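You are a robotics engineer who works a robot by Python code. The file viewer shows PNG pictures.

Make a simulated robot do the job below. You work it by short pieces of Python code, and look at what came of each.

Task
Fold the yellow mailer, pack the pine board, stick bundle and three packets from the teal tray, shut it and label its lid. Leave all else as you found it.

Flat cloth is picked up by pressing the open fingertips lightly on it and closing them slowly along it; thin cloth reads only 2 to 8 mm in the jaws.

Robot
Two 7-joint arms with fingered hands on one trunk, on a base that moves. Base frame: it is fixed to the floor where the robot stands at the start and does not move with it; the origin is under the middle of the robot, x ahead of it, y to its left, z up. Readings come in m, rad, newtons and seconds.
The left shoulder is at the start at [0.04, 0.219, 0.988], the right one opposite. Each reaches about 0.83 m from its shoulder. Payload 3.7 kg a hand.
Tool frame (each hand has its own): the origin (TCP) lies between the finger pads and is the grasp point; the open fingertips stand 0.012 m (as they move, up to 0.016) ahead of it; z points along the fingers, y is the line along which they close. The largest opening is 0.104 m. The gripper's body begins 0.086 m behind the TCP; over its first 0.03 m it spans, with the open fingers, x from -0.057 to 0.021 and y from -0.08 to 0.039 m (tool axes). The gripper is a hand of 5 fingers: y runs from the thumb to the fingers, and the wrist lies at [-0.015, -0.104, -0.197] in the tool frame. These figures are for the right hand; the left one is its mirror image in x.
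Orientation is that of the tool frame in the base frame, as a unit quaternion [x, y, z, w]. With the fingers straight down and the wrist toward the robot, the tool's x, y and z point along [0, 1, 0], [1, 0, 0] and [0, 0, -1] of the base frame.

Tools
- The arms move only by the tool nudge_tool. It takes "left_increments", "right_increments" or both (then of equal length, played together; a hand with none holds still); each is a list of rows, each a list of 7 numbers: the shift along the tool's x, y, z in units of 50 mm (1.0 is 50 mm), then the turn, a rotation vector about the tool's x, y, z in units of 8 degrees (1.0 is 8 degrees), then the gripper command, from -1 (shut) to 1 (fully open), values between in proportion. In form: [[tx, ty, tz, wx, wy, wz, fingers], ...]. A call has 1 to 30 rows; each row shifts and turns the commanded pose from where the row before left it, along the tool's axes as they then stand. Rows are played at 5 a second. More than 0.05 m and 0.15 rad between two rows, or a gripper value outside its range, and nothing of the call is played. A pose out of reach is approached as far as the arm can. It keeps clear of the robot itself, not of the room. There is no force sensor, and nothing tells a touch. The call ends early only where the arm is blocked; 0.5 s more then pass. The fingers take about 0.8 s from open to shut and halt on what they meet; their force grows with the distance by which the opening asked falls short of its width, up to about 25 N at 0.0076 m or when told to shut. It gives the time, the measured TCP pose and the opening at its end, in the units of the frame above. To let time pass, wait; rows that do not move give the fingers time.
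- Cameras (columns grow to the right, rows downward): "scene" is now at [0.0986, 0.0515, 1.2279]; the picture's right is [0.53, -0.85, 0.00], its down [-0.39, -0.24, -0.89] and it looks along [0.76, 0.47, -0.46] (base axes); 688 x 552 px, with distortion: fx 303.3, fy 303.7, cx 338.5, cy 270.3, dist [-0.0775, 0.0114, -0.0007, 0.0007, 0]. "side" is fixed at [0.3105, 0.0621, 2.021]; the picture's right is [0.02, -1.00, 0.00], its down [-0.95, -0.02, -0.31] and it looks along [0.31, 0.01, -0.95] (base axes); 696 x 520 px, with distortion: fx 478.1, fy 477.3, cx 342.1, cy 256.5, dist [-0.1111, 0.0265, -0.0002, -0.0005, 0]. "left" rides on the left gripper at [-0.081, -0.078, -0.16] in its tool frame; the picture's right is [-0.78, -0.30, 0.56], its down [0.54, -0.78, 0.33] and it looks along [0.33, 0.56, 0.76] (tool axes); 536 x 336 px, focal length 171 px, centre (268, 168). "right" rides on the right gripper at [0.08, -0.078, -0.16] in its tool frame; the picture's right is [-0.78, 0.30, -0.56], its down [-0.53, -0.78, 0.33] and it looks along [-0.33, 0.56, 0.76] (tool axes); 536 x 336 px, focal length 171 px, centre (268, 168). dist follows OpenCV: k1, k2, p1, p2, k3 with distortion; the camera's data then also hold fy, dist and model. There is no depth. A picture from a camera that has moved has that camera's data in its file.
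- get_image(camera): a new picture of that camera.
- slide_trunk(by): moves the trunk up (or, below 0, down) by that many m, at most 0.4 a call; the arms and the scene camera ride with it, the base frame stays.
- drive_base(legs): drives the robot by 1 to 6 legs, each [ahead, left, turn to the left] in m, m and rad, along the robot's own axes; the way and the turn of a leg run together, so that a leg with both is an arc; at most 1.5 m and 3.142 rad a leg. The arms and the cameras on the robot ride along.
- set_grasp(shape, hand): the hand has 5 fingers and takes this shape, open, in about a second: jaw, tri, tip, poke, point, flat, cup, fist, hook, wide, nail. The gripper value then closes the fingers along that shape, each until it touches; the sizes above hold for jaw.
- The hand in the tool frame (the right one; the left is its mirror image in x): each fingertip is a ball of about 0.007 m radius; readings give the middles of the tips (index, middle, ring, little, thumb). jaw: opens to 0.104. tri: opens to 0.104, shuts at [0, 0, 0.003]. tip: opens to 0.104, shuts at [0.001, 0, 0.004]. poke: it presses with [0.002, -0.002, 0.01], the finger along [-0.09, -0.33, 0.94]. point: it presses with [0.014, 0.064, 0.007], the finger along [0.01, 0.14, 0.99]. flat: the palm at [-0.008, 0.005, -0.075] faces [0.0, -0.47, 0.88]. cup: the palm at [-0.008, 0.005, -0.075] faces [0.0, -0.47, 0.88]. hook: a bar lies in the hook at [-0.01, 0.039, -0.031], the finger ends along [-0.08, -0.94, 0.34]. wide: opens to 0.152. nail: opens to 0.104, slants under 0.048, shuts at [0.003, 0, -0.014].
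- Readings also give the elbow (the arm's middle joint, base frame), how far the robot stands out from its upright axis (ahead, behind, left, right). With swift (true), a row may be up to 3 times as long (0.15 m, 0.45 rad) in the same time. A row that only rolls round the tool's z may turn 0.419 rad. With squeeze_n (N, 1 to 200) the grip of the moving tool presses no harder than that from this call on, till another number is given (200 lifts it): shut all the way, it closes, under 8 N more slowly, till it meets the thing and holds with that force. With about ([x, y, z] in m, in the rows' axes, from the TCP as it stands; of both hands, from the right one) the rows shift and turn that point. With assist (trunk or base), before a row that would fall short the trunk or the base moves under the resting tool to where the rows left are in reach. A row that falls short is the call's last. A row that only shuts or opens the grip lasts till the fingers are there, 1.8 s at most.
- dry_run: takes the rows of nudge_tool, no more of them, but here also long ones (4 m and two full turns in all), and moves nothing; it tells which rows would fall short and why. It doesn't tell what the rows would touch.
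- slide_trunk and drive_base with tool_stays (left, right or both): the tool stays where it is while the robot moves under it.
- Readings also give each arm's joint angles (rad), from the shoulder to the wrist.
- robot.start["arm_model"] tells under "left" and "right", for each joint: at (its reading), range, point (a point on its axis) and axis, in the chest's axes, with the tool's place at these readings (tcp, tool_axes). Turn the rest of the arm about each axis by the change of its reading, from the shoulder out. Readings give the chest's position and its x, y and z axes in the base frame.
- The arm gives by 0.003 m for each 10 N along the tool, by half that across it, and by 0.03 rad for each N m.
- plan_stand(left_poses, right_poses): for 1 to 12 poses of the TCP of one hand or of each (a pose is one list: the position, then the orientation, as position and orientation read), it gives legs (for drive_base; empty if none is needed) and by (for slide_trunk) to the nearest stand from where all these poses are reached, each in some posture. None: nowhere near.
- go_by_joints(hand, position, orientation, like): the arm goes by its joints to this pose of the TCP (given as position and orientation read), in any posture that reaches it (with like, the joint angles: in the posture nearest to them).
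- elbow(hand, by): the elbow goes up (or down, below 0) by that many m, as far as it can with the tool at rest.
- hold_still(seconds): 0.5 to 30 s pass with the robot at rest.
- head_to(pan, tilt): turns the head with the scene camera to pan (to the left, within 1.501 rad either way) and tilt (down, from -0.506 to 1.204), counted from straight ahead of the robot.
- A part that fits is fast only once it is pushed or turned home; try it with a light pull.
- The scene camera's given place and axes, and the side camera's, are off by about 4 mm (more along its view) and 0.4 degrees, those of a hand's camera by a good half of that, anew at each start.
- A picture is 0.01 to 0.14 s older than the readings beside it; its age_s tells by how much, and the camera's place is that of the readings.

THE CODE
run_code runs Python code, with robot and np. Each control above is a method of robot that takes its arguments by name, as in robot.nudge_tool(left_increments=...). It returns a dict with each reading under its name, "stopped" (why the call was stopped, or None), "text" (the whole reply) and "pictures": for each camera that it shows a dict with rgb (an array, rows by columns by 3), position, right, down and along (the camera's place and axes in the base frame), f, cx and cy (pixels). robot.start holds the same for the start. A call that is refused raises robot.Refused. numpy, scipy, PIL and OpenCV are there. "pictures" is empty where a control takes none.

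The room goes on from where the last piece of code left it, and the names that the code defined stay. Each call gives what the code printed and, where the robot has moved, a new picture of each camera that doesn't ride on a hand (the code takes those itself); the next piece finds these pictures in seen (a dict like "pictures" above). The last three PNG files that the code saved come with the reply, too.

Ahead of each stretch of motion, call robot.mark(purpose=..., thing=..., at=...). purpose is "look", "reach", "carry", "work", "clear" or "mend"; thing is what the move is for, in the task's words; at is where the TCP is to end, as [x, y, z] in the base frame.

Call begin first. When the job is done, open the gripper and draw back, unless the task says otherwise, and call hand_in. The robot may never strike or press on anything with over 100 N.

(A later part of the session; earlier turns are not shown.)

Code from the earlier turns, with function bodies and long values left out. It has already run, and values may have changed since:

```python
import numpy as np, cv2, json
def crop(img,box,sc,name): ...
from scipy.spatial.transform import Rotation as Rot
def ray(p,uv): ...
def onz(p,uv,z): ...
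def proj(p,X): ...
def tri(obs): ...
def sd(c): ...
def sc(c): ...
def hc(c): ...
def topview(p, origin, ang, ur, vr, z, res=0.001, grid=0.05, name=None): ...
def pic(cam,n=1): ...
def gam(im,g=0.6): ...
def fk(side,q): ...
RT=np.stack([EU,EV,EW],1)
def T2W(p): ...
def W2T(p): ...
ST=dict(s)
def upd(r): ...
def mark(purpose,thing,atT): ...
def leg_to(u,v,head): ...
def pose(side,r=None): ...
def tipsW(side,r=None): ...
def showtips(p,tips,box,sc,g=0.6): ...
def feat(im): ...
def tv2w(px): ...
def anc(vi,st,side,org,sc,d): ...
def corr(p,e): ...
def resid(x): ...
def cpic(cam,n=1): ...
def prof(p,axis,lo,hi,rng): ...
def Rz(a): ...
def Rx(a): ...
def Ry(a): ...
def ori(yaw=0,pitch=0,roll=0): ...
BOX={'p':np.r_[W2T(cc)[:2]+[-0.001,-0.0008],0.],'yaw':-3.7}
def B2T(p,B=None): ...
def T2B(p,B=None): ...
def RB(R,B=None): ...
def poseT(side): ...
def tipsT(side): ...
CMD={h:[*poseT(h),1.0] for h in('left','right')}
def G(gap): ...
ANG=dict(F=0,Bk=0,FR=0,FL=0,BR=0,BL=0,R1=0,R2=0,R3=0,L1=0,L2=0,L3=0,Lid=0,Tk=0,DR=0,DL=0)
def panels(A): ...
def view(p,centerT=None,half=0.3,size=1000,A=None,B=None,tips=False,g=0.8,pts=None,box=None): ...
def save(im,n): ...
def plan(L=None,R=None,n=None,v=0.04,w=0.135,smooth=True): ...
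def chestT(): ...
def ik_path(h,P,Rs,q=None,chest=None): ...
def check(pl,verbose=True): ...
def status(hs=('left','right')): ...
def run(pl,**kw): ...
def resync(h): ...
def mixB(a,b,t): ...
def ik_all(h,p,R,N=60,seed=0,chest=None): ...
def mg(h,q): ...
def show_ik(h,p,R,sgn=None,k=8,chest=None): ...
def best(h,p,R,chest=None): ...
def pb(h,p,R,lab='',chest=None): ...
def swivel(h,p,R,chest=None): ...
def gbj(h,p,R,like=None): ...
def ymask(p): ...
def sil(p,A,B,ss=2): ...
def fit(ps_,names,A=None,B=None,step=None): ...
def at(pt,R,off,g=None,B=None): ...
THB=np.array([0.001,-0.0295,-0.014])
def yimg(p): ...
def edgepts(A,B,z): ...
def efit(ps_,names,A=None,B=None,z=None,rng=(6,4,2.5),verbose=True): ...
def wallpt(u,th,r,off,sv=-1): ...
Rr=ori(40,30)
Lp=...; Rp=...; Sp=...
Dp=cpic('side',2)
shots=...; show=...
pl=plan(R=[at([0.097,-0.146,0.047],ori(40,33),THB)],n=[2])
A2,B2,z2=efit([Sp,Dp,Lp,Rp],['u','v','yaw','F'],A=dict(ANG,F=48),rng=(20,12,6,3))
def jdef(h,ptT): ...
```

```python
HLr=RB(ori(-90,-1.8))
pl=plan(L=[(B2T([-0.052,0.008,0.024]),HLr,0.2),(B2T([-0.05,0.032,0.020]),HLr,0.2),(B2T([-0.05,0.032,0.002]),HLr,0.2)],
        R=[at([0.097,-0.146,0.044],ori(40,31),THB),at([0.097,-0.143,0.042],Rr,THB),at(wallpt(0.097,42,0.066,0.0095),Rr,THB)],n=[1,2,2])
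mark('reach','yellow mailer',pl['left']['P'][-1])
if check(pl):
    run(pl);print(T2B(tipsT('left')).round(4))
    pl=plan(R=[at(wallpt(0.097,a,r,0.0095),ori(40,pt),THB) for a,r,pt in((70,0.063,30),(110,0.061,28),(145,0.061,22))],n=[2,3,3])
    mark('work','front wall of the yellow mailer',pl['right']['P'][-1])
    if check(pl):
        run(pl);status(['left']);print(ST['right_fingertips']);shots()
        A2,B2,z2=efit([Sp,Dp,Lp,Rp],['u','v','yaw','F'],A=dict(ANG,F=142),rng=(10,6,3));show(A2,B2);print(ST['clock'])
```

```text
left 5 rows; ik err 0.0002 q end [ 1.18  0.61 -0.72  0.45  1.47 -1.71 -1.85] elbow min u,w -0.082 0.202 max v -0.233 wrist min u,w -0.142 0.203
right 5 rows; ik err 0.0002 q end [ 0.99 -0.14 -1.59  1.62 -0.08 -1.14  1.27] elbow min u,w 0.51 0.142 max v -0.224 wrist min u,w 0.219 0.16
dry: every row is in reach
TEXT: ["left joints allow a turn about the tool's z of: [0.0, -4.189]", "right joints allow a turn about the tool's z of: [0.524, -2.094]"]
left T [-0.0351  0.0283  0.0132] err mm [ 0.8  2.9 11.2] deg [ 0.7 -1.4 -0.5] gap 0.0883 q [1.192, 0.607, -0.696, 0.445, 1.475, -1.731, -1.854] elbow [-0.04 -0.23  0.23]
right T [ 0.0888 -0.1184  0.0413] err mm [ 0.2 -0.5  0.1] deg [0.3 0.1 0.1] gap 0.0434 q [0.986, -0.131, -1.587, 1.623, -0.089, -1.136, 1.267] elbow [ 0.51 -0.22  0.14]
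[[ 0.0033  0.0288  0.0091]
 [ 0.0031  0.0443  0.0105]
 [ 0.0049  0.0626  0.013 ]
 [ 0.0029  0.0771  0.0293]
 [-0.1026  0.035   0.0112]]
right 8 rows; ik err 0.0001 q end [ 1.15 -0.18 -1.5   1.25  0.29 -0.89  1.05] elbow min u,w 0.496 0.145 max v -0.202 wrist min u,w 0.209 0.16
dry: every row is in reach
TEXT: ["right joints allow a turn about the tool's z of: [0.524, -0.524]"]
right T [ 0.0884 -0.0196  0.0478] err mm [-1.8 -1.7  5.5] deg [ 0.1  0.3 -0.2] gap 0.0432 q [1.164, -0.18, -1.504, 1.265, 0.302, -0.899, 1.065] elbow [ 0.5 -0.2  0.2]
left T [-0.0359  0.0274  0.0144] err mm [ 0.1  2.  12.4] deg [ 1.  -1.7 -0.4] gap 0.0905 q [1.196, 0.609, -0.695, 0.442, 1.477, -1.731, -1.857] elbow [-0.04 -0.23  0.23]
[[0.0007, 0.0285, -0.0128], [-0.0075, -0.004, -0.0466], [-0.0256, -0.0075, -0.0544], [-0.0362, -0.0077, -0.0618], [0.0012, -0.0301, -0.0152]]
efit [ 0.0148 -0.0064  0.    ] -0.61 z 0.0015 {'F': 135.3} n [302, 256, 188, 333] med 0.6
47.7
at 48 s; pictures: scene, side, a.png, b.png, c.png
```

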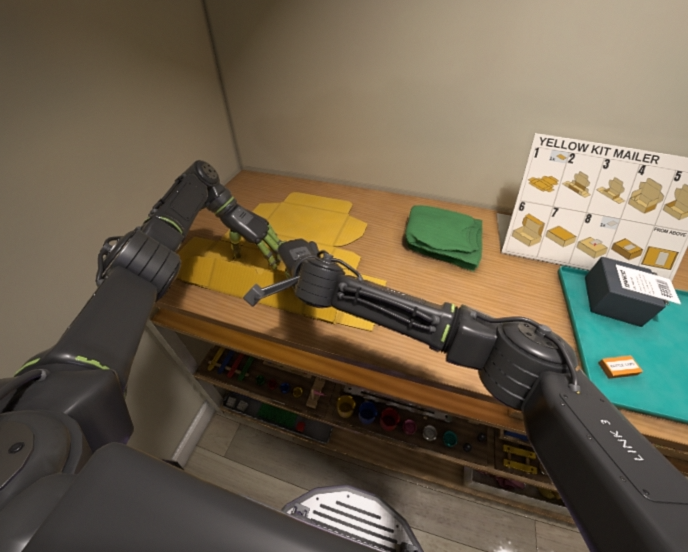

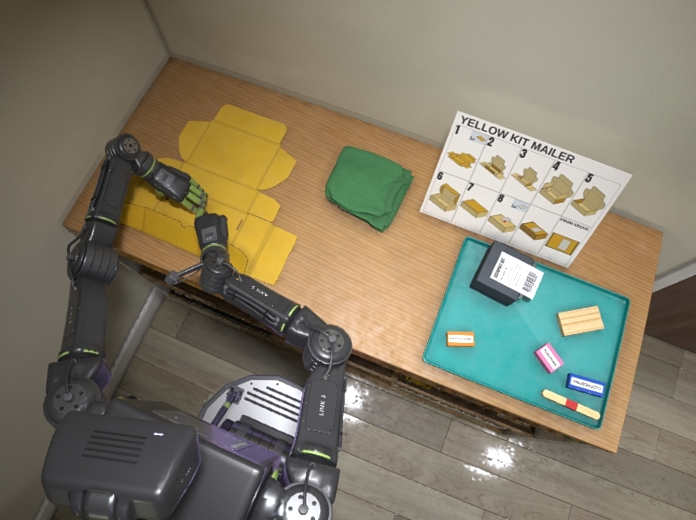

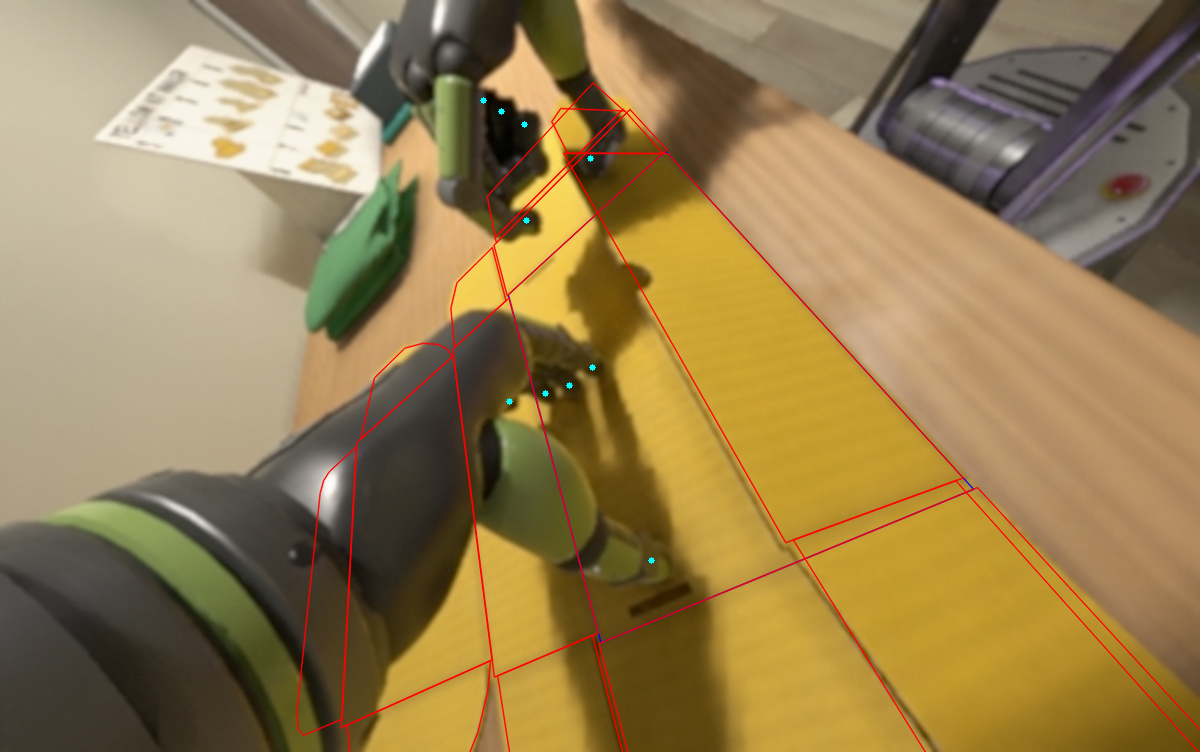

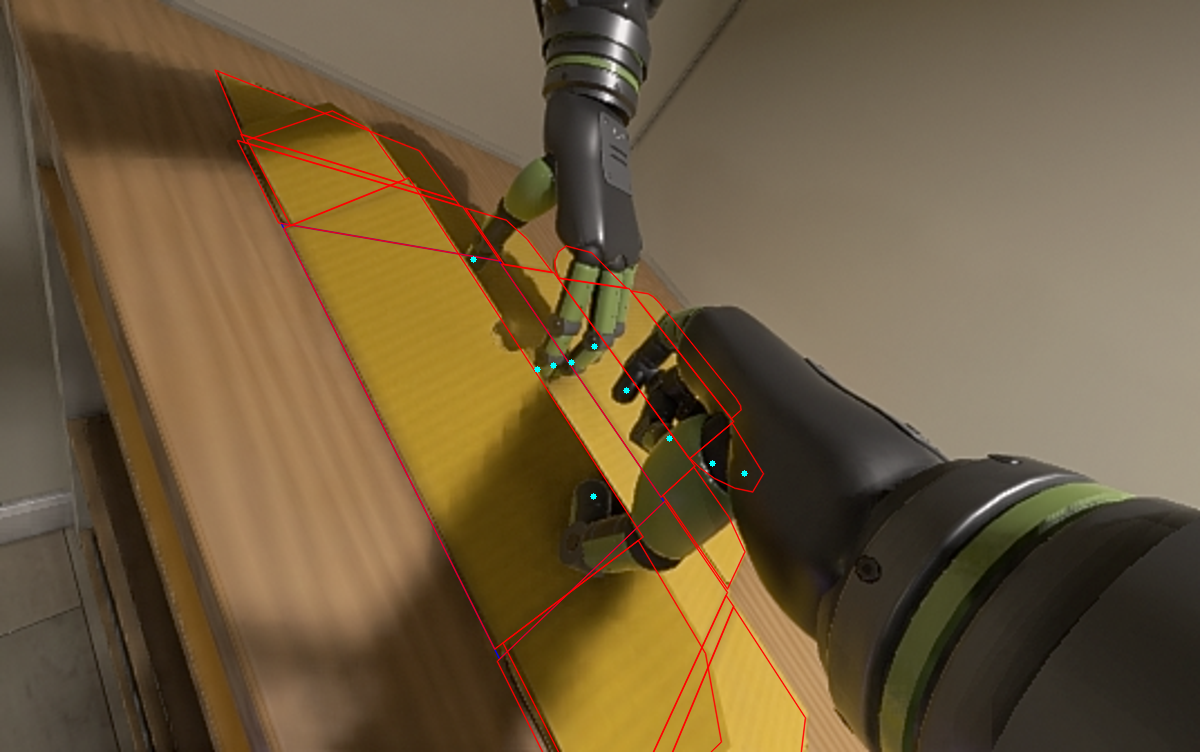

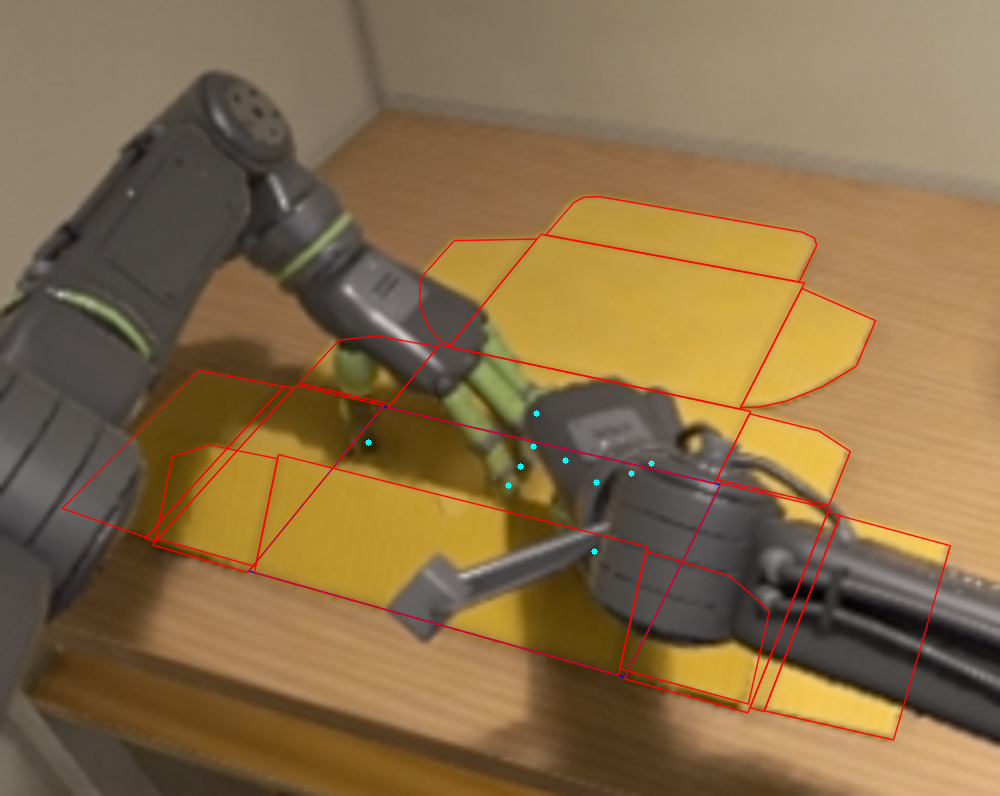

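```python
BOX.update(B2)
pl=plan(R=[at(wallpt(0.097,a,r,0.0095),ori(40,pt),THB) for a,r,pt in((163,0.060,17),(181,0.058,13))],n=[2,2])
mark('work','front wall of the yellow mailer',pl['right']['P'][-1])
if check(pl):
    run(pl);status(['left']);print(T2B(tipsT('right')).round(4));shots()
    A2,B2,z2=efit([Sp,Dp,Lp,Rp],['u','v','yaw','F'],A=dict(ANG,F=170),rng=(6,3));show(A2,B2);print(ST['clock'])
```

```text
right 4 rows; ik err 0.0001 q end [ 1.18 -0.27 -1.53  1.    0.55 -0.81  0.87] elbow min u,w 0.47 0.195 max v -0.204 wrist min u,w 0.197 0.172
dry: every row is in reach
TEXT: ["right joints allow a turn about the tool's z of: [0.349, -0.524]", 'stopped in row 4 (right hand): the arm was blocked; the commanded pose is now the measured one']
STOPPED stopped in row 4 (right hand): the arm was blocked; the commanded pose is now the measured one
left T [-0.0364  0.0315  0.0122] err mm [-0.5  6.2 10.2] deg [ 0.9 -2.3  0.3] gap 0.094 q [1.199, 0.607, -0.688, 0.426, 1.478, -1.728, -1.859] elbow [-0.04 -0.23  0.23]
right T [ 0.0832 -0.0105  0.038 ] err mm [-8.9 -7.1 35. ] deg [-0.2  1.   0.7] gap 0.0425 q [1.215, -0.25, -1.473, 1.101, 0.565, -0.897, 0.867] elbow [ 0.48 -0.2   0.21]
left T [-0.0364  0.0315  0.0122] err mm [-0.5  6.2 10.2] deg [ 0.9 -2.3  0.3] gap 0.094 q [1.199, 0.607, -0.688, 0.426, 1.478, -1.728, -1.859] elbow [-0.04 -0.23  0.23]
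[[ 0.052   0.0152  0.0571]
 [ 0.0843 -0.0091  0.0823]
 [ 0.1015 -0.0012  0.0887]
 [ 0.1109  0.0043  0.0957]
 [ 0.0895 -0.0282  0.0454]]
efit [ 0.014 -0.002  0.   ] 0.21 z 0.0015 {'F': 164.5} n [298, 232, 199, 257] med 0.76
49.1
at 49 s; pictures: scene, side, a.png, b.png, c.png
```

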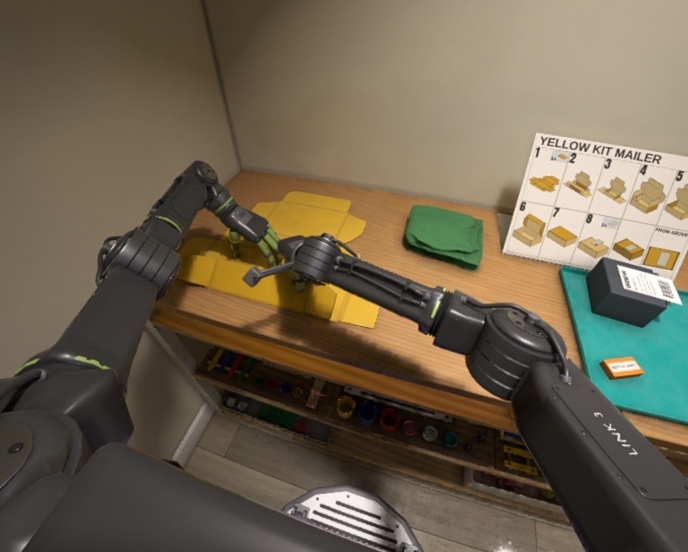

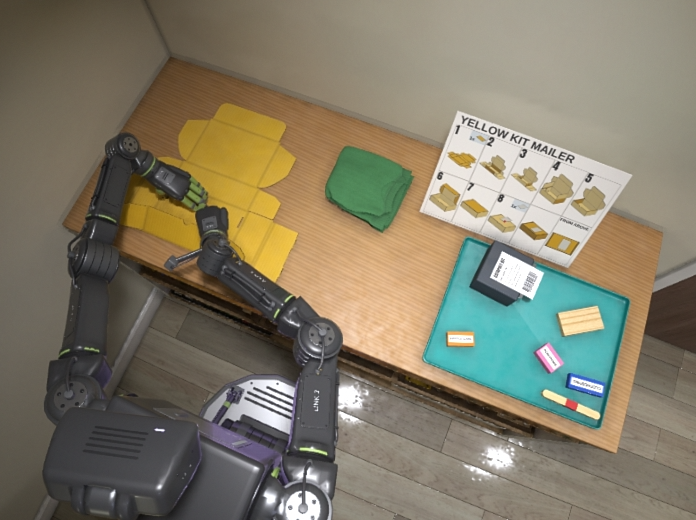

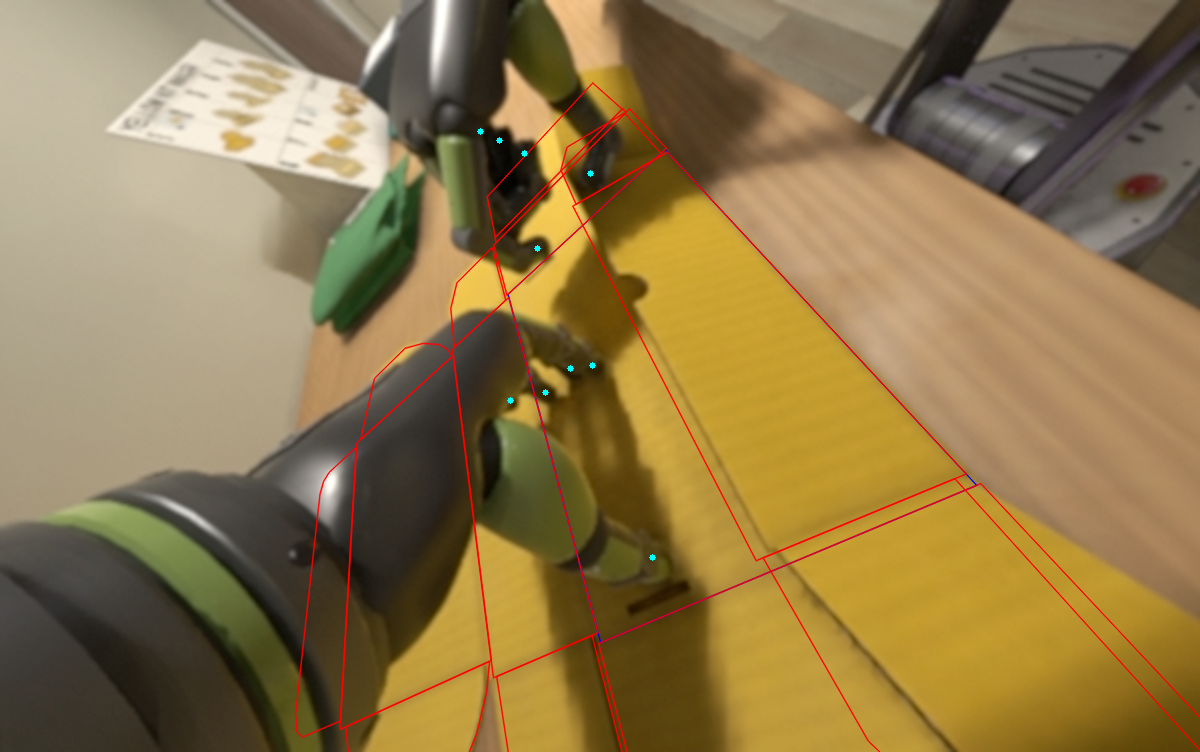

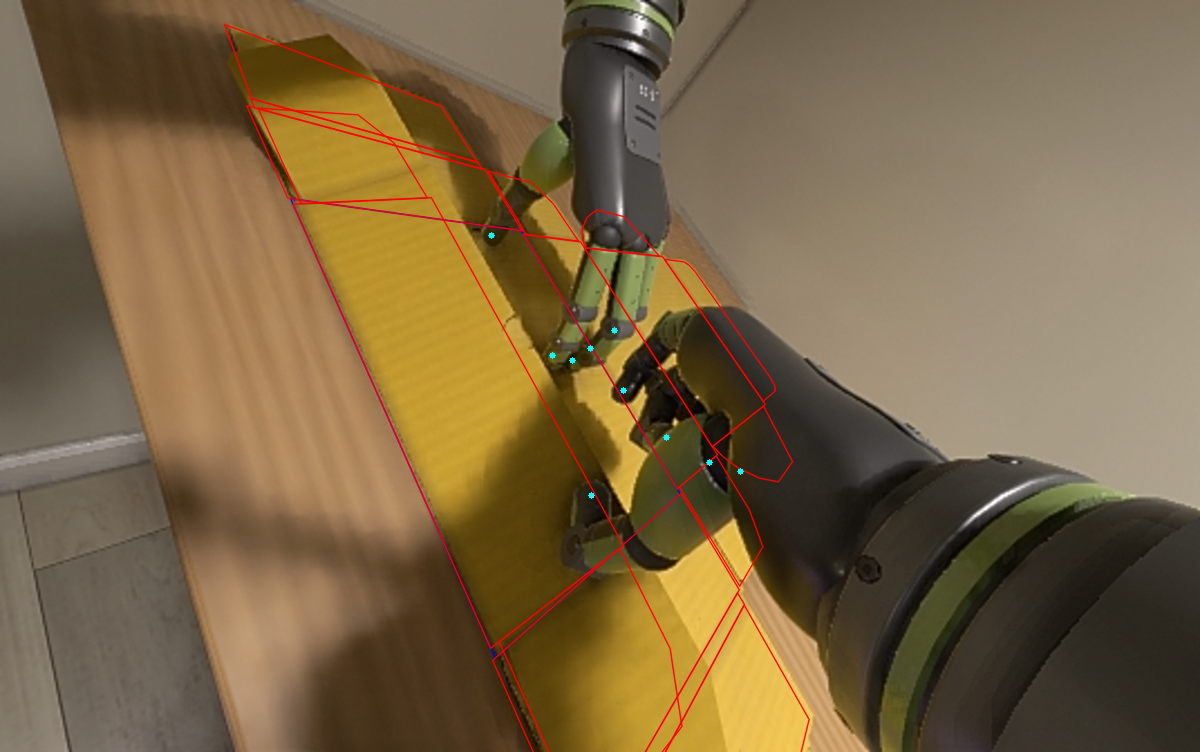

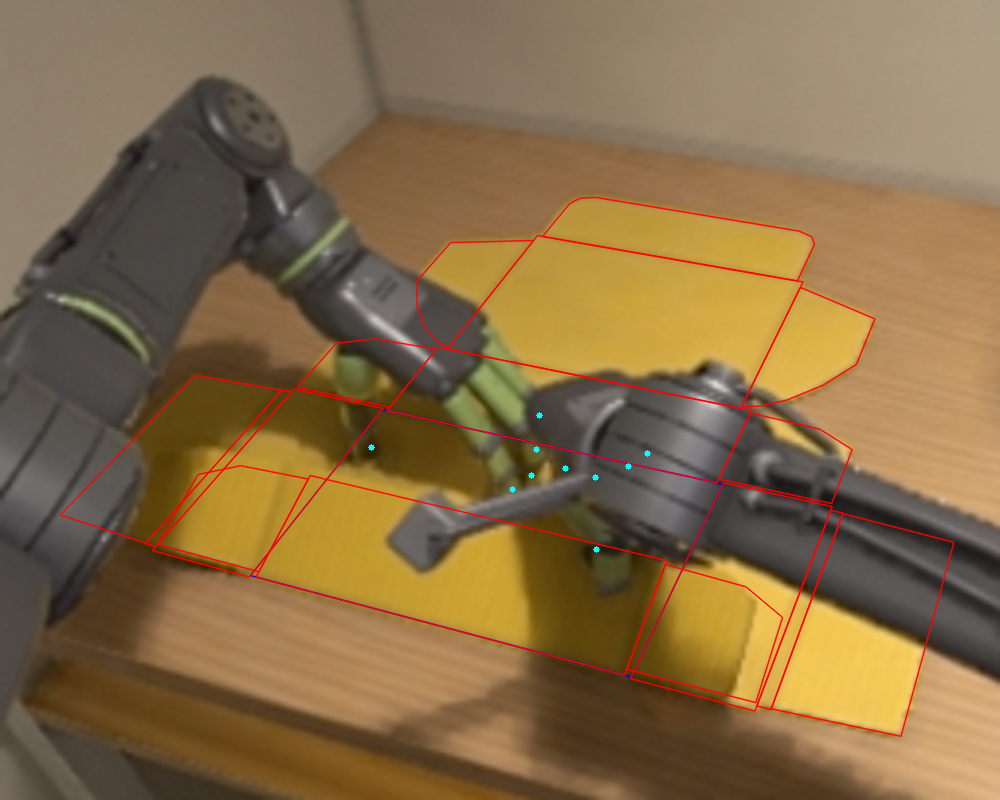

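```python
resync('right')
A2,B2,z2=efit([Sp,Dp,Lp,Rp],['u','v','yaw','F','FR','FL'],A=dict(ANG,F=148),B=B2,rng=(8,5,3));BOX.update(B2)
show(A2,B2,'RS')
r=upd(robot.hold_still(seconds=2.0));status()
pl=plan(R=[at(wallpt(0.097,a,r,0.0105),ori(40,pt),THB) for a,r,pt in((125,0.064,22),(90,0.066,28),(50,0.072,32))],n=[2,2,3])
mark('clear','front wall of the yellow mailer',pl['right']['P'][-1])
run(pl);shots()
A2,B2,z2=efit([Sp,Dp,Lp,Rp],['u','v','yaw','F'],A=dict(ANG,F=68),rng=(20,12,6,3));save(view(Rp,box=(0,0,536,336),A=A2,B=B2,tips=True,size=1200),'c.png');print(ST['clock'])
```

```text
efit [ 0.0144 -0.0019  0.    ] 0.25 z 0.0015 {'F': 141.4, 'FR': 0.7, 'FL': 0.7} n [307, 235, 201, 270] med 0.71
left T [-0.0355  0.0304  0.0152] err mm [ 0.4  5.  13.2] deg [ 0.9 -1.5  0.2] gap 0.0933 q [1.197, 0.609, -0.691, 0.442, 1.473, -1.726, -1.848] elbow [-0.04 -0.23  0.23]
right T [ 0.0861 -0.0101  0.0386] err mm [2.9 0.4 0.6] deg [0.3 0.  0.1] gap 0.0435 q [1.213, -0.248, -1.475, 1.1, 0.56, -0.89, 0.866] elbow [ 0.48 -0.2   0.21]
TEXT: ["right joints allow a turn about the tool's z of: [0.524, -1.571]"]
right T [ 0.094  -0.1114  0.0467] err mm [ 2.2 -1.6 -7. ] deg [ 0.2  0.  -0.4] gap 0.0438 q [0.991, -0.094, -1.585, 1.655, -0.119, -1.11, 1.278] elbow [ 0.52 -0.22  0.15]
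efit [ 0.0151 -0.0033  0.    ] 0.49 z 0.0015 {'F': 66.2} n [285, 240, 113, 303] med 0.64
53.2
at 53 s; pictures: scene, side, a.png, b.png, c.png
```

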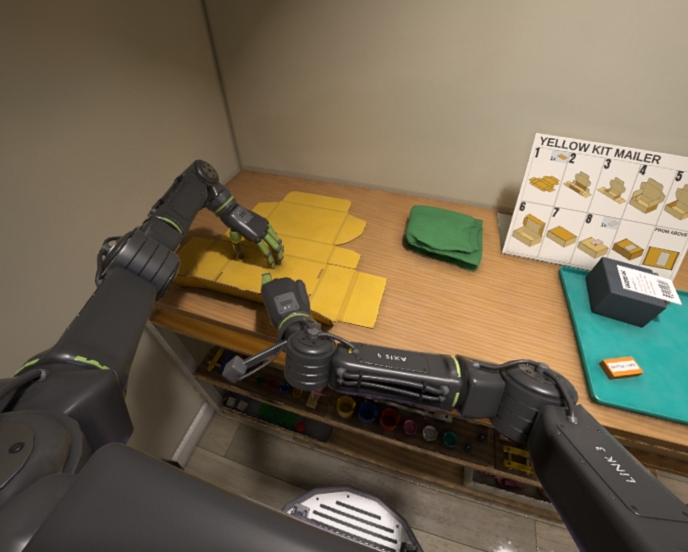

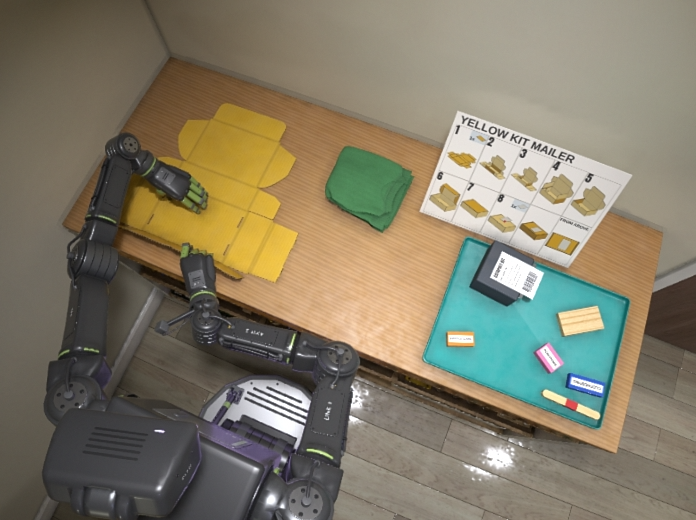

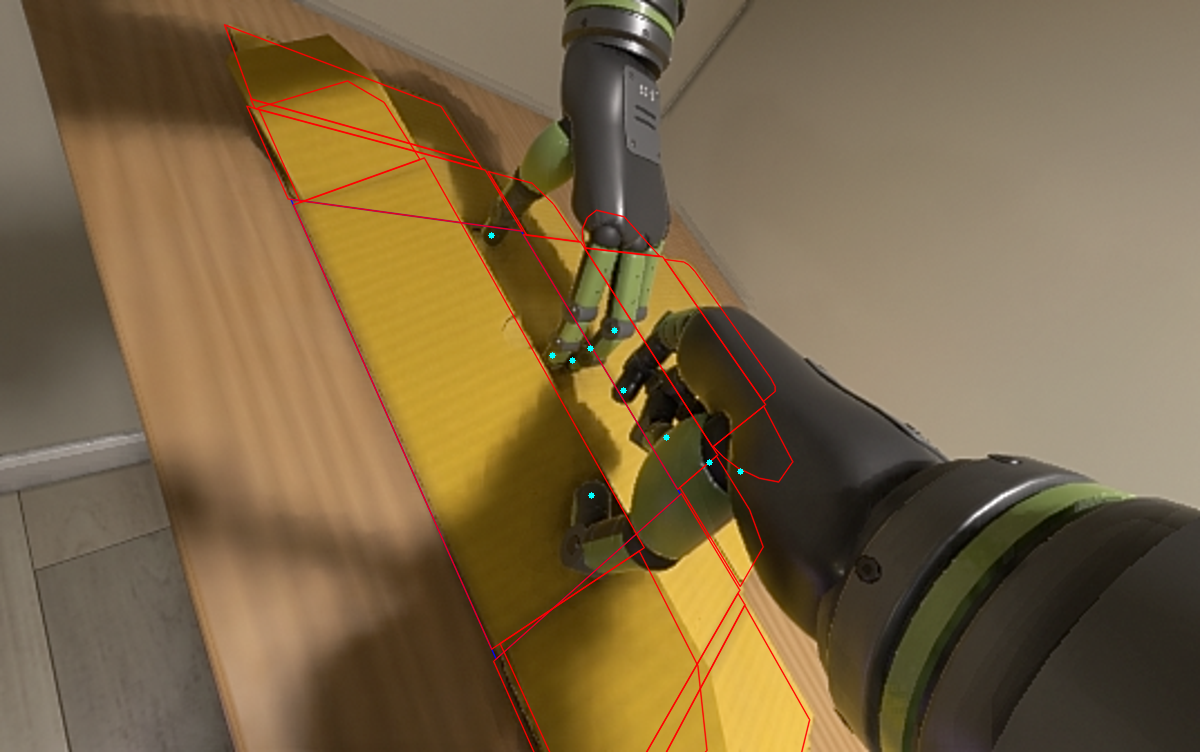

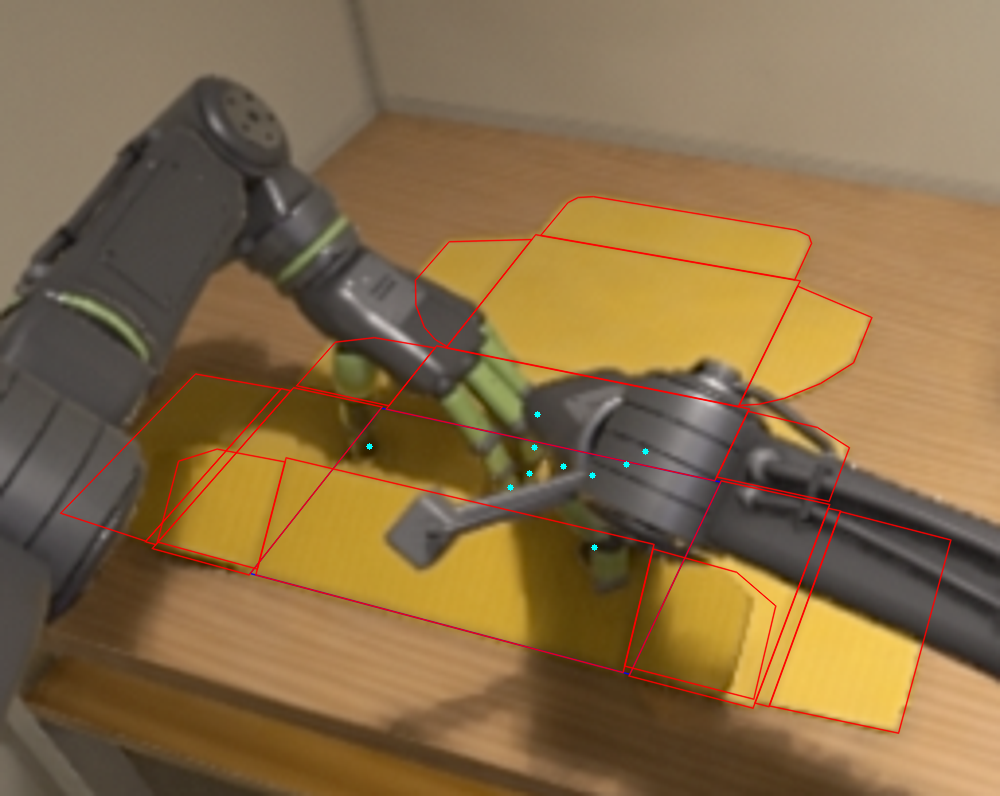

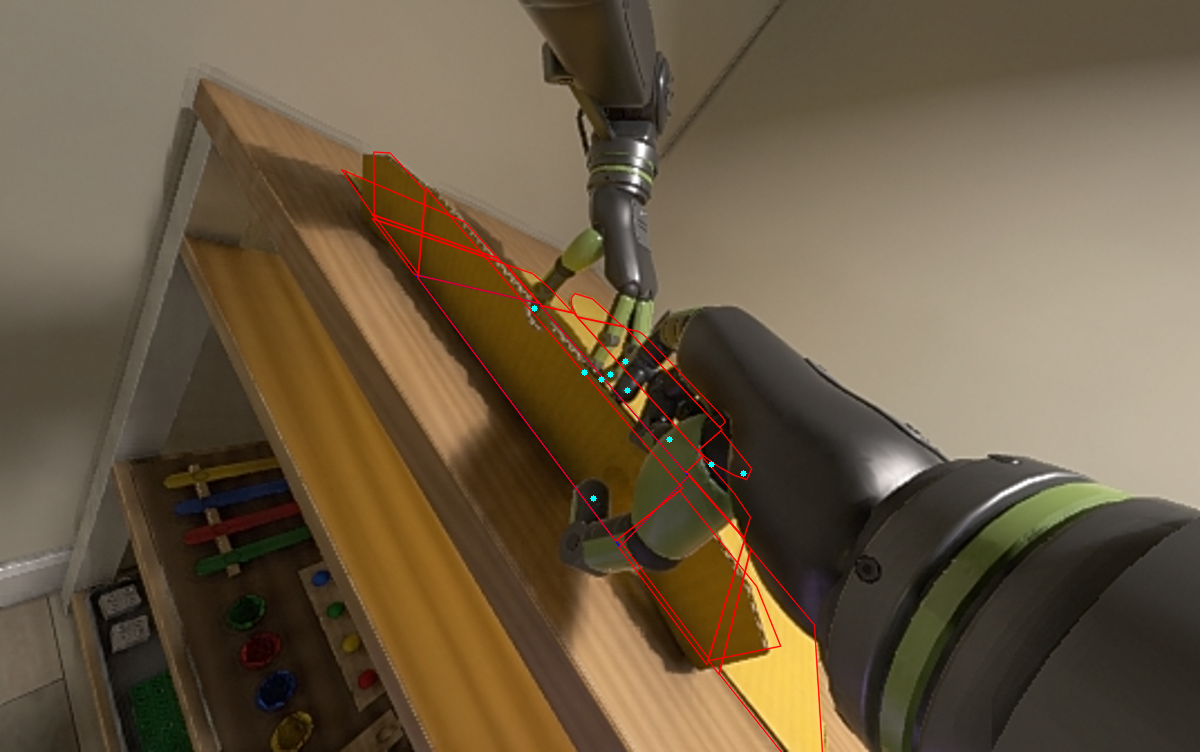

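```python
BOX.update(B2)
CMD['right'][0]=CMD['right'][0]+np.array([0.0015,-0.001,-0.007])
pl=plan(R=[at([0.10,-0.135,0.075],ori(42,30),THB),at([0.16,-0.14,0.11],ori(50,22),THB)],n=[1,2])
mark('clear','front wall of the yellow mailer',pl['right']['P'][-1])
run(pl);shots()
A2,B2,z2=efit([Sp,Dp,Lp,Rp],['u','v','yaw','F','FR','FL'],A=dict(ANG,F=70,FR=-5,FL=-5),rng=(16,10,6,3));show(A2,B2);print(ST['clock'])
```

```text
TEXT: ["right joints allow a turn about the tool's z of: [1.222, -0.698]"]
right T [ 0.1506 -0.1203  0.1087] err mm [-1.1  0.1  0.6] deg [ 0.4 -0.1 -0.3] gap 0.0442 q [1.223, 0.089, -1.471, 1.892, 0.414, -1.105, 1.021] elbow [ 0.58 -0.18  0.21]
efit [ 0.0147 -0.0027  0.    ] 0.34 z 0.0015 {'F': 72.2, 'FR': -14.2, 'FL': -11.4} n [273, 246, 145, 430] med 0.82
54.3
at 54 s; pictures: scene, side, a.png, b.png, c.png
```

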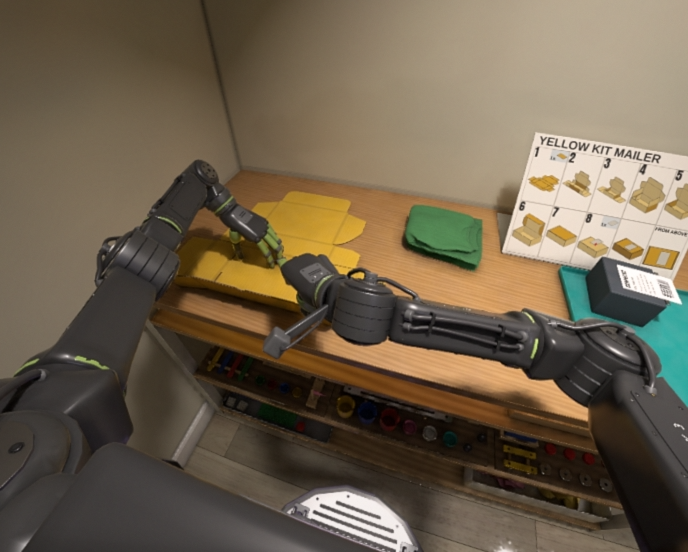

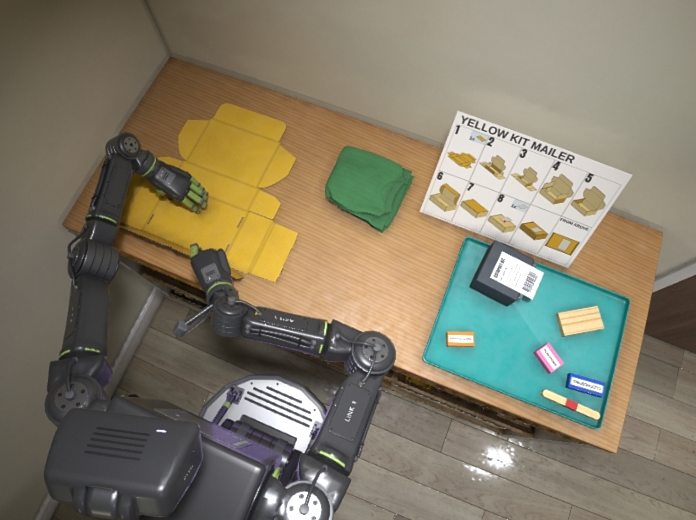

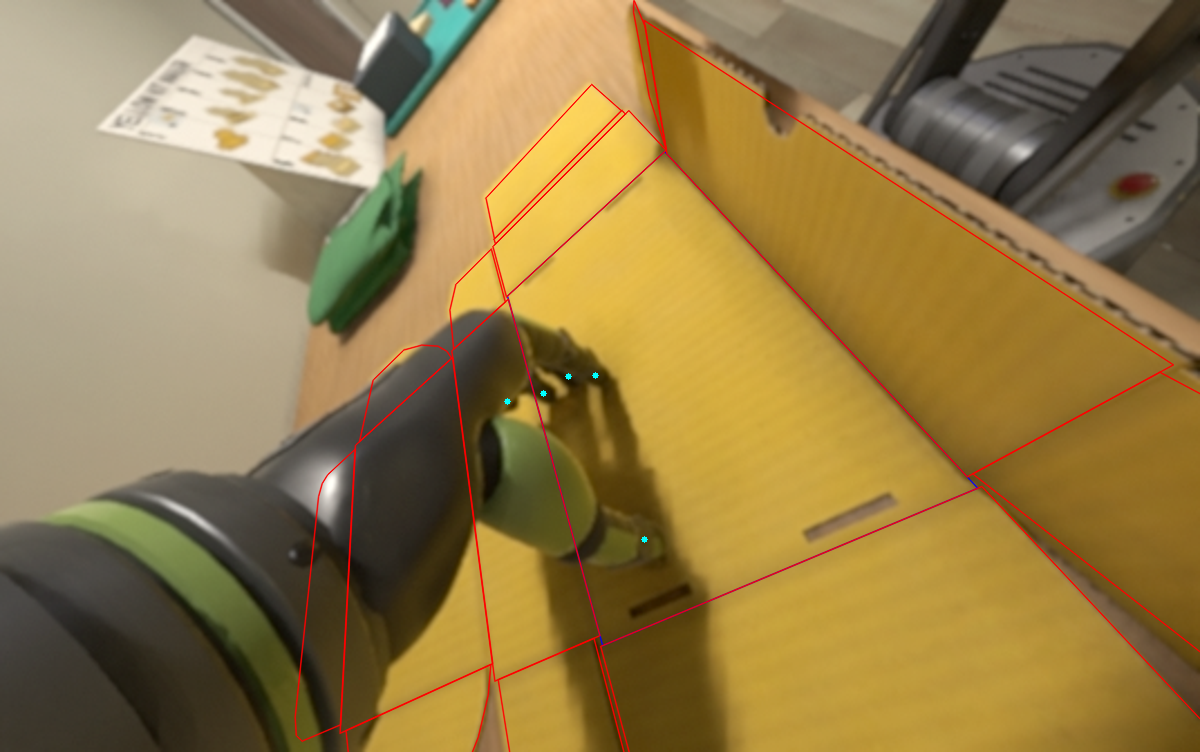

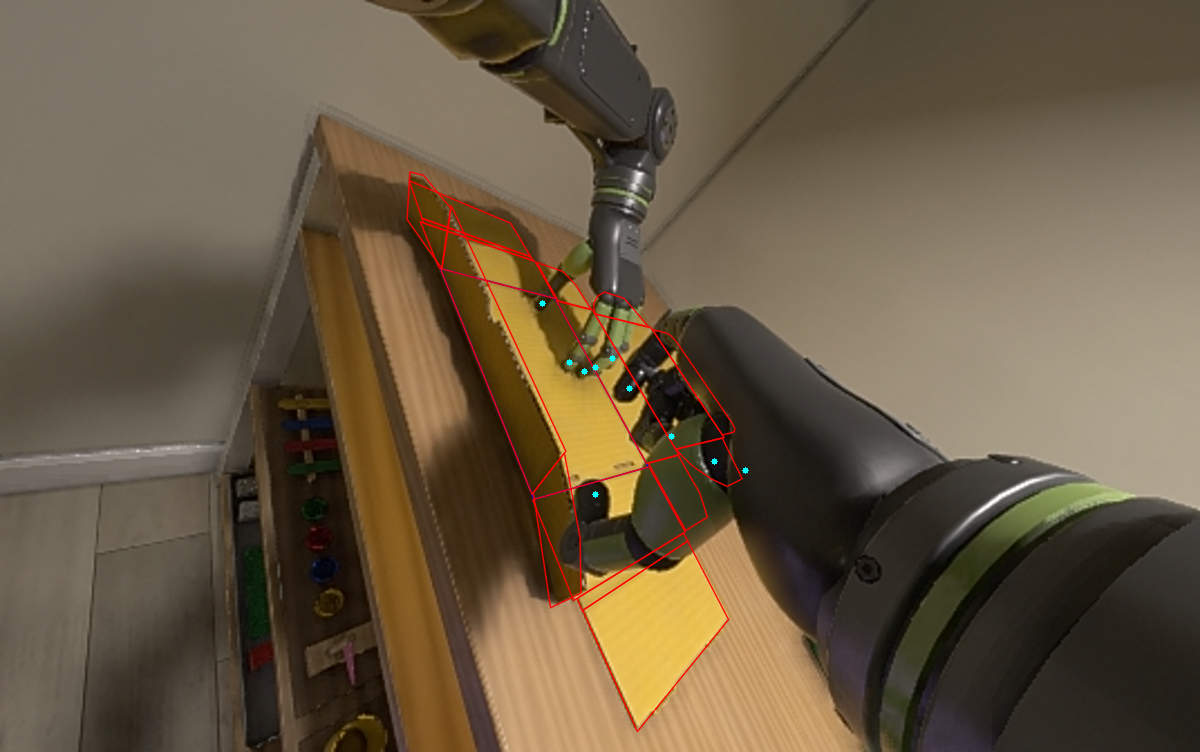

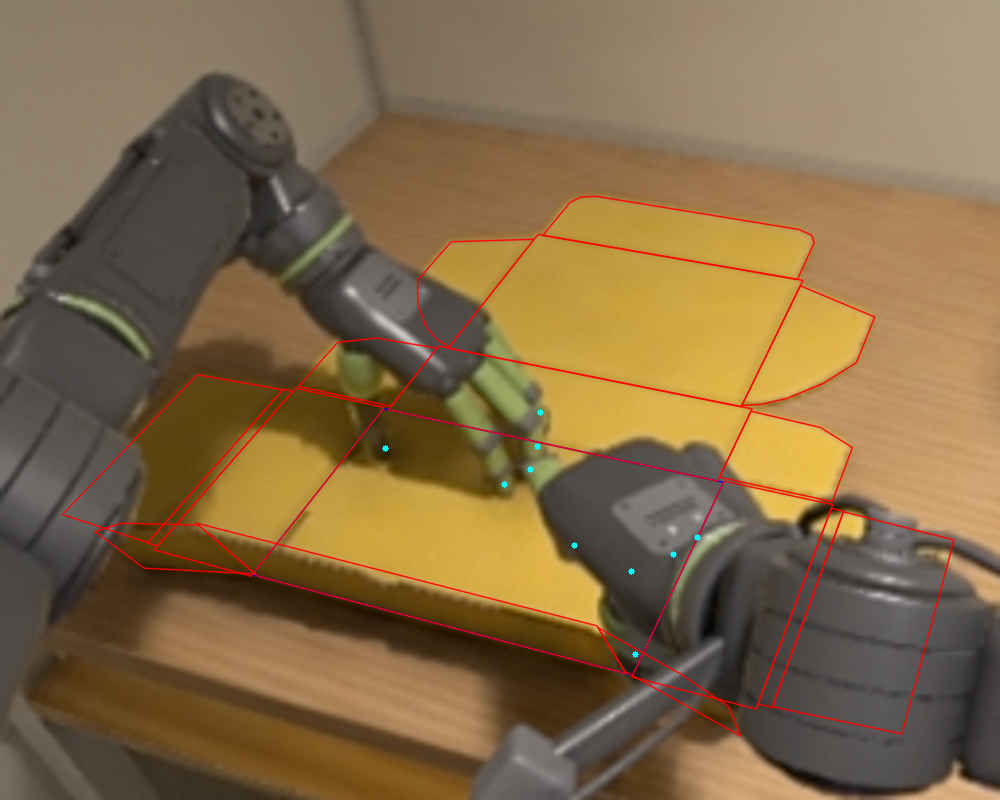

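```python
BOX.update(B2);ANG.update(F=69,FR=-11,FL=-11)
def chest_at(u,v,hd,w=0.317):
    return np.array([u,v,w]),Rz(hd)@np.array([[0,-1,0],[1,0,0],[0,0,1.]])
Bn={'p':np.array([0.105,-0.05,0.]),'yaw':0.0};Bf={'p':np.array([0.28,-0.035,0.]),'yaw':0.0}
KP=[('L hold now','left',B2T([-0.05,0.032,0.012]),ori(-90)),
('R ear start','right',B2T([0.195,-0.17,0.045]),ori(25,0)),
('R ear pinch','right',B2T([0.075,-0.095,0.045]),ori(5,10)),
('R drag end','right',B2T([0.075,-0.095,0.045],Bn),ori(5,10)),
('R back ear','right',B2T([0.175,0.112,0.0],Bn),ori(90)),
('R back ear end','right',B2T([0.04,0.112,0.0],Bn),ori(90,10)),
('L back ear','left',B2T([-0.175,0.112,0.0],Bn),ori(-90)),
('L front ear','left',B2T([-0.195,-0.17,0.045],Bn),ori(-25)),
('L front pinch','left',B2T([-0.075,-0.095,0.045],Bn),ori(-5,10)),
('R hold','right',B2T([0.06,-0.01,0.012],Bn),ori(90)),
('R roll','right',B2T([0.12,-0.015,0.03],Bn),ori(90)),
('R flap','right',B2T([0.25,-0.01,0.0],Bn),ori(90)),
('L flap','left',B2T([-0.25,-0.01,0.0],Bf),ori(-90))]
for stand in [(0.29,-0.47,0),(0.27,-0.47,6),(0.30,-0.46,10)]:
    print(stand)
    for n,h,p,R in KP: pb(h,p,R,'  '+n,chest_at(*stand))
def wp(p,R): return [float(x) for x in np.r_[T2W(p),Rot.from_matrix(RT@R).as_quat()]]
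r=robot.plan_stand(left_poses=[wp(p,R) for n,h,p,R in KP if h=='left'],right_poses=[wp(p,R) for n,h,p,R in KP if h=='right']);print(r['text'])
```

```text
(0.29, -0.47, 0)
  L hold now (array([ 1.24,  0.97, -1.38,  1.17,  2.09, -1.33, -1.51]), np.float64(0.68), array([-0.18, -0.24,  0.26]))
  R ear start (array([ 1.35,  0.11, -1.71,  2.23,  0.66, -1.65,  1.67]), np.float64(0.28), array([ 0.53, -0.12,  0.25]))
  R ear pinch (array([ 1.11, -0.29, -1.56,  1.62,  0.3 , -1.83,  1.6 ]), np.float64(0.11), array([ 0.4 , -0.16,  0.18]))
  R drag end (array([ 1.44, -0.14, -1.84,  2.05,  0.64, -1.85,  2.09]), np.float64(0.16), array([ 0.45, -0.12,  0.27]))
  R back ear (array([ 1.27,  0.3 , -1.45,  1.14,  1.79, -1.03, -0.9 ]), np.float64(0.7), array([ 0.59, -0.13,  0.23]))
  R back ear end (array([ 1.22, -0.02, -1.39,  0.84,  1.85, -0.92, -0.99]), np.float64(0.39), array([ 0.49, -0.13,  0.21]))
  L back ear (array([ 1.31,  0.83, -1.51,  0.81,  2.2 , -1.41, -1.72]), np.float64(0.59), array([-0.15, -0.21,  0.26]))
  L front ear (array([ 1.1 ,  2.1 , -1.62,  2.39,  1.55, -0.45, -0.24]), np.float64(0.13), array([-0.21, -0.56,  0.38]))
  L front pinch none
  R hold (array([ 1.31,  0.19, -1.59,  1.54,  1.48, -0.87, -0.28]), np.float64(0.59), array([ 0.55, -0.13,  0.23]))
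  R roll (array([ 1.32,  0.38, -1.55,  1.71,  1.51, -0.91, -0.3 ]), np.float64(0.78), array([ 0.61, -0.14,  0.24]))
  R flap (array([ 0.83,  0.63, -0.99,  1.82,  1.4 , -1.25, -0.64]), np.float64(0.69), array([ 0.68, -0.23,  0.15]))
  L flap (array([ 1.17,  1.12, -1.42,  1.65,  2.  , -1.09, -1.25]), np.float64(0.86), array([-0.2 , -0.29,  0.26]))
(0.27, -0.47, 6)
  L hold now (array([ 1.27,  0.77, -1.39,  1.09,  2.04, -1.35, -1.48]), np.float64(0.66), array([-0.18, -0.24,  0.25]))
  R ear start (array([ 1.33,  0.26, -1.71,  2.35,  0.63, -1.72,  1.72]), np.float64(0.16), array([ 0.51, -0.1 ,  0.24]))
  R ear pinch (array([ 1.51, -0.19, -1.84,  1.77,  0.72, -1.7 ,  2.04]), np.float64(0.21), array([ 0.37, -0.11,  0.29]))
  R drag end (array([ 2.  , -0.27, -2.16,  2.17,  1.  , -1.43,  2.61]), np.float64(0.13), array([ 0.36, -0.14,  0.43]))
  R back ear (array([ 1.26,  0.52, -1.45,  1.31,  1.79, -0.99, -0.85]), np.float64(0.92), array([ 0.6 , -0.12,  0.23]))
  R back ear end (array([ 1.21,  0.23, -1.4 ,  1.08,  1.82, -0.86, -0.88]), np.float64(0.63), array([ 0.51, -0.11,  0.21]))
  L back ear (array([ 1.29,  0.61, -1.39,  0.69,  2.06, -1.47, -1.7 ]), np.float64(0.54), array([-0.14, -0.21,  0.25]))
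  L front ear (array([ 0.37,  1.99, -0.99,  2.41,  1.22, -0.25,  0.24]), np.float64(0.1), array([-0.24, -0.51,  0.43]))
  L front pinch none
  R hold (array([ 1.31,  0.38, -1.58,  1.69,  1.43, -0.86, -0.2 ]), np.float64(0.79), array([ 0.56, -0.11,  0.24]))
  R roll (array([ 1.31,  0.58, -1.55,  1.85,  1.48, -0.89, -0.25]), np.float64(0.66), array([ 0.61, -0.12,  0.25]))
  R flap (array([ 0.77,  0.84, -0.94,  1.92,  1.46, -1.18, -0.63]), np.float64(0.59), array([ 0.69, -0.22,  0.16]))
  L flap (array([ 1.2 ,  0.92, -1.43,  1.58,  1.95, -1.12, -1.2 ]), np.float64(0.89), array([-0.21, -0.29,  0.25]))
(0.3, -0.46, 10)
  L hold now (array([ 1.29,  0.69, -1.39,  0.97,  2.05, -1.41, -1.57]), np.float64(0.59), array([-0.15, -0.25,  0.25]))
  R ear start (array([ 1.37,  0.18, -1.74,  2.32,  0.67, -1.75,  1.84]), np.float64(0.19), array([ 0.49, -0.07,  0.25]))
  R ear pinch (array([ 1.52, -0.23, -1.85,  1.71,  0.77, -1.72,  2.08]), np.float64(0.17), array([ 0.37, -0.1 ,  0.3 ]))
  R drag end (array([ 1.45, -0.07, -1.85,  2.12,  0.7 , -1.96,  2.23]), np.float64(0.05), array([ 0.42, -0.08,  0.27]))
  R back ear (array([ 1.26,  0.58, -1.47,  1.41,  1.74, -0.94, -0.72]), np.float64(0.98), array([ 0.62, -0.1 ,  0.23]))
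  R back ear end (array([ 1.21,  0.27, -1.43,  1.16,  1.77, -0.8 , -0.76]), np.float64(0.68), array([ 0.53, -0.08,  0.21]))
  L back ear (array([ 1.29,  0.46, -1.24,  0.43,  1.91, -1.59, -1.83]), np.float64(0.39), array([-0.09, -0.2 ,  0.24]))
  L front ear (array([ 0.36,  1.94, -0.93,  2.31,  1.62, -0.3 , -0.2 ]), np.float64(0.2), array([-0.21, -0.53,  0.42]))
  L front pinch none
  R hold (array([ 1.32,  0.39, -1.61,  1.72,  1.35, -0.84, -0.06]), np.float64(0.79), array([ 0.56, -0.08,  0.24]))
  R roll (array([ 1.32,  0.58, -1.57,  1.9 ,  1.39, -0.87, -0.1 ]), np.float64(0.62), array([ 0.62, -0.09,  0.25]))
  R flap (array([ 0.74,  0.87, -0.95,  2.01,  1.39, -1.14, -0.5 ]), np.float64(0.5), array([ 0.71, -0.19,  0.16]))
  L flap (array([ 1.21,  0.88, -1.42,  1.52,  1.97, -1.18, -1.28]), np.float64(0.83), array([-0.18, -0.3 ,  0.24]))
legs: [[0.075, 0.225, 0.0]]
by: -0.3
at 54 s; pictures: scene, side
```

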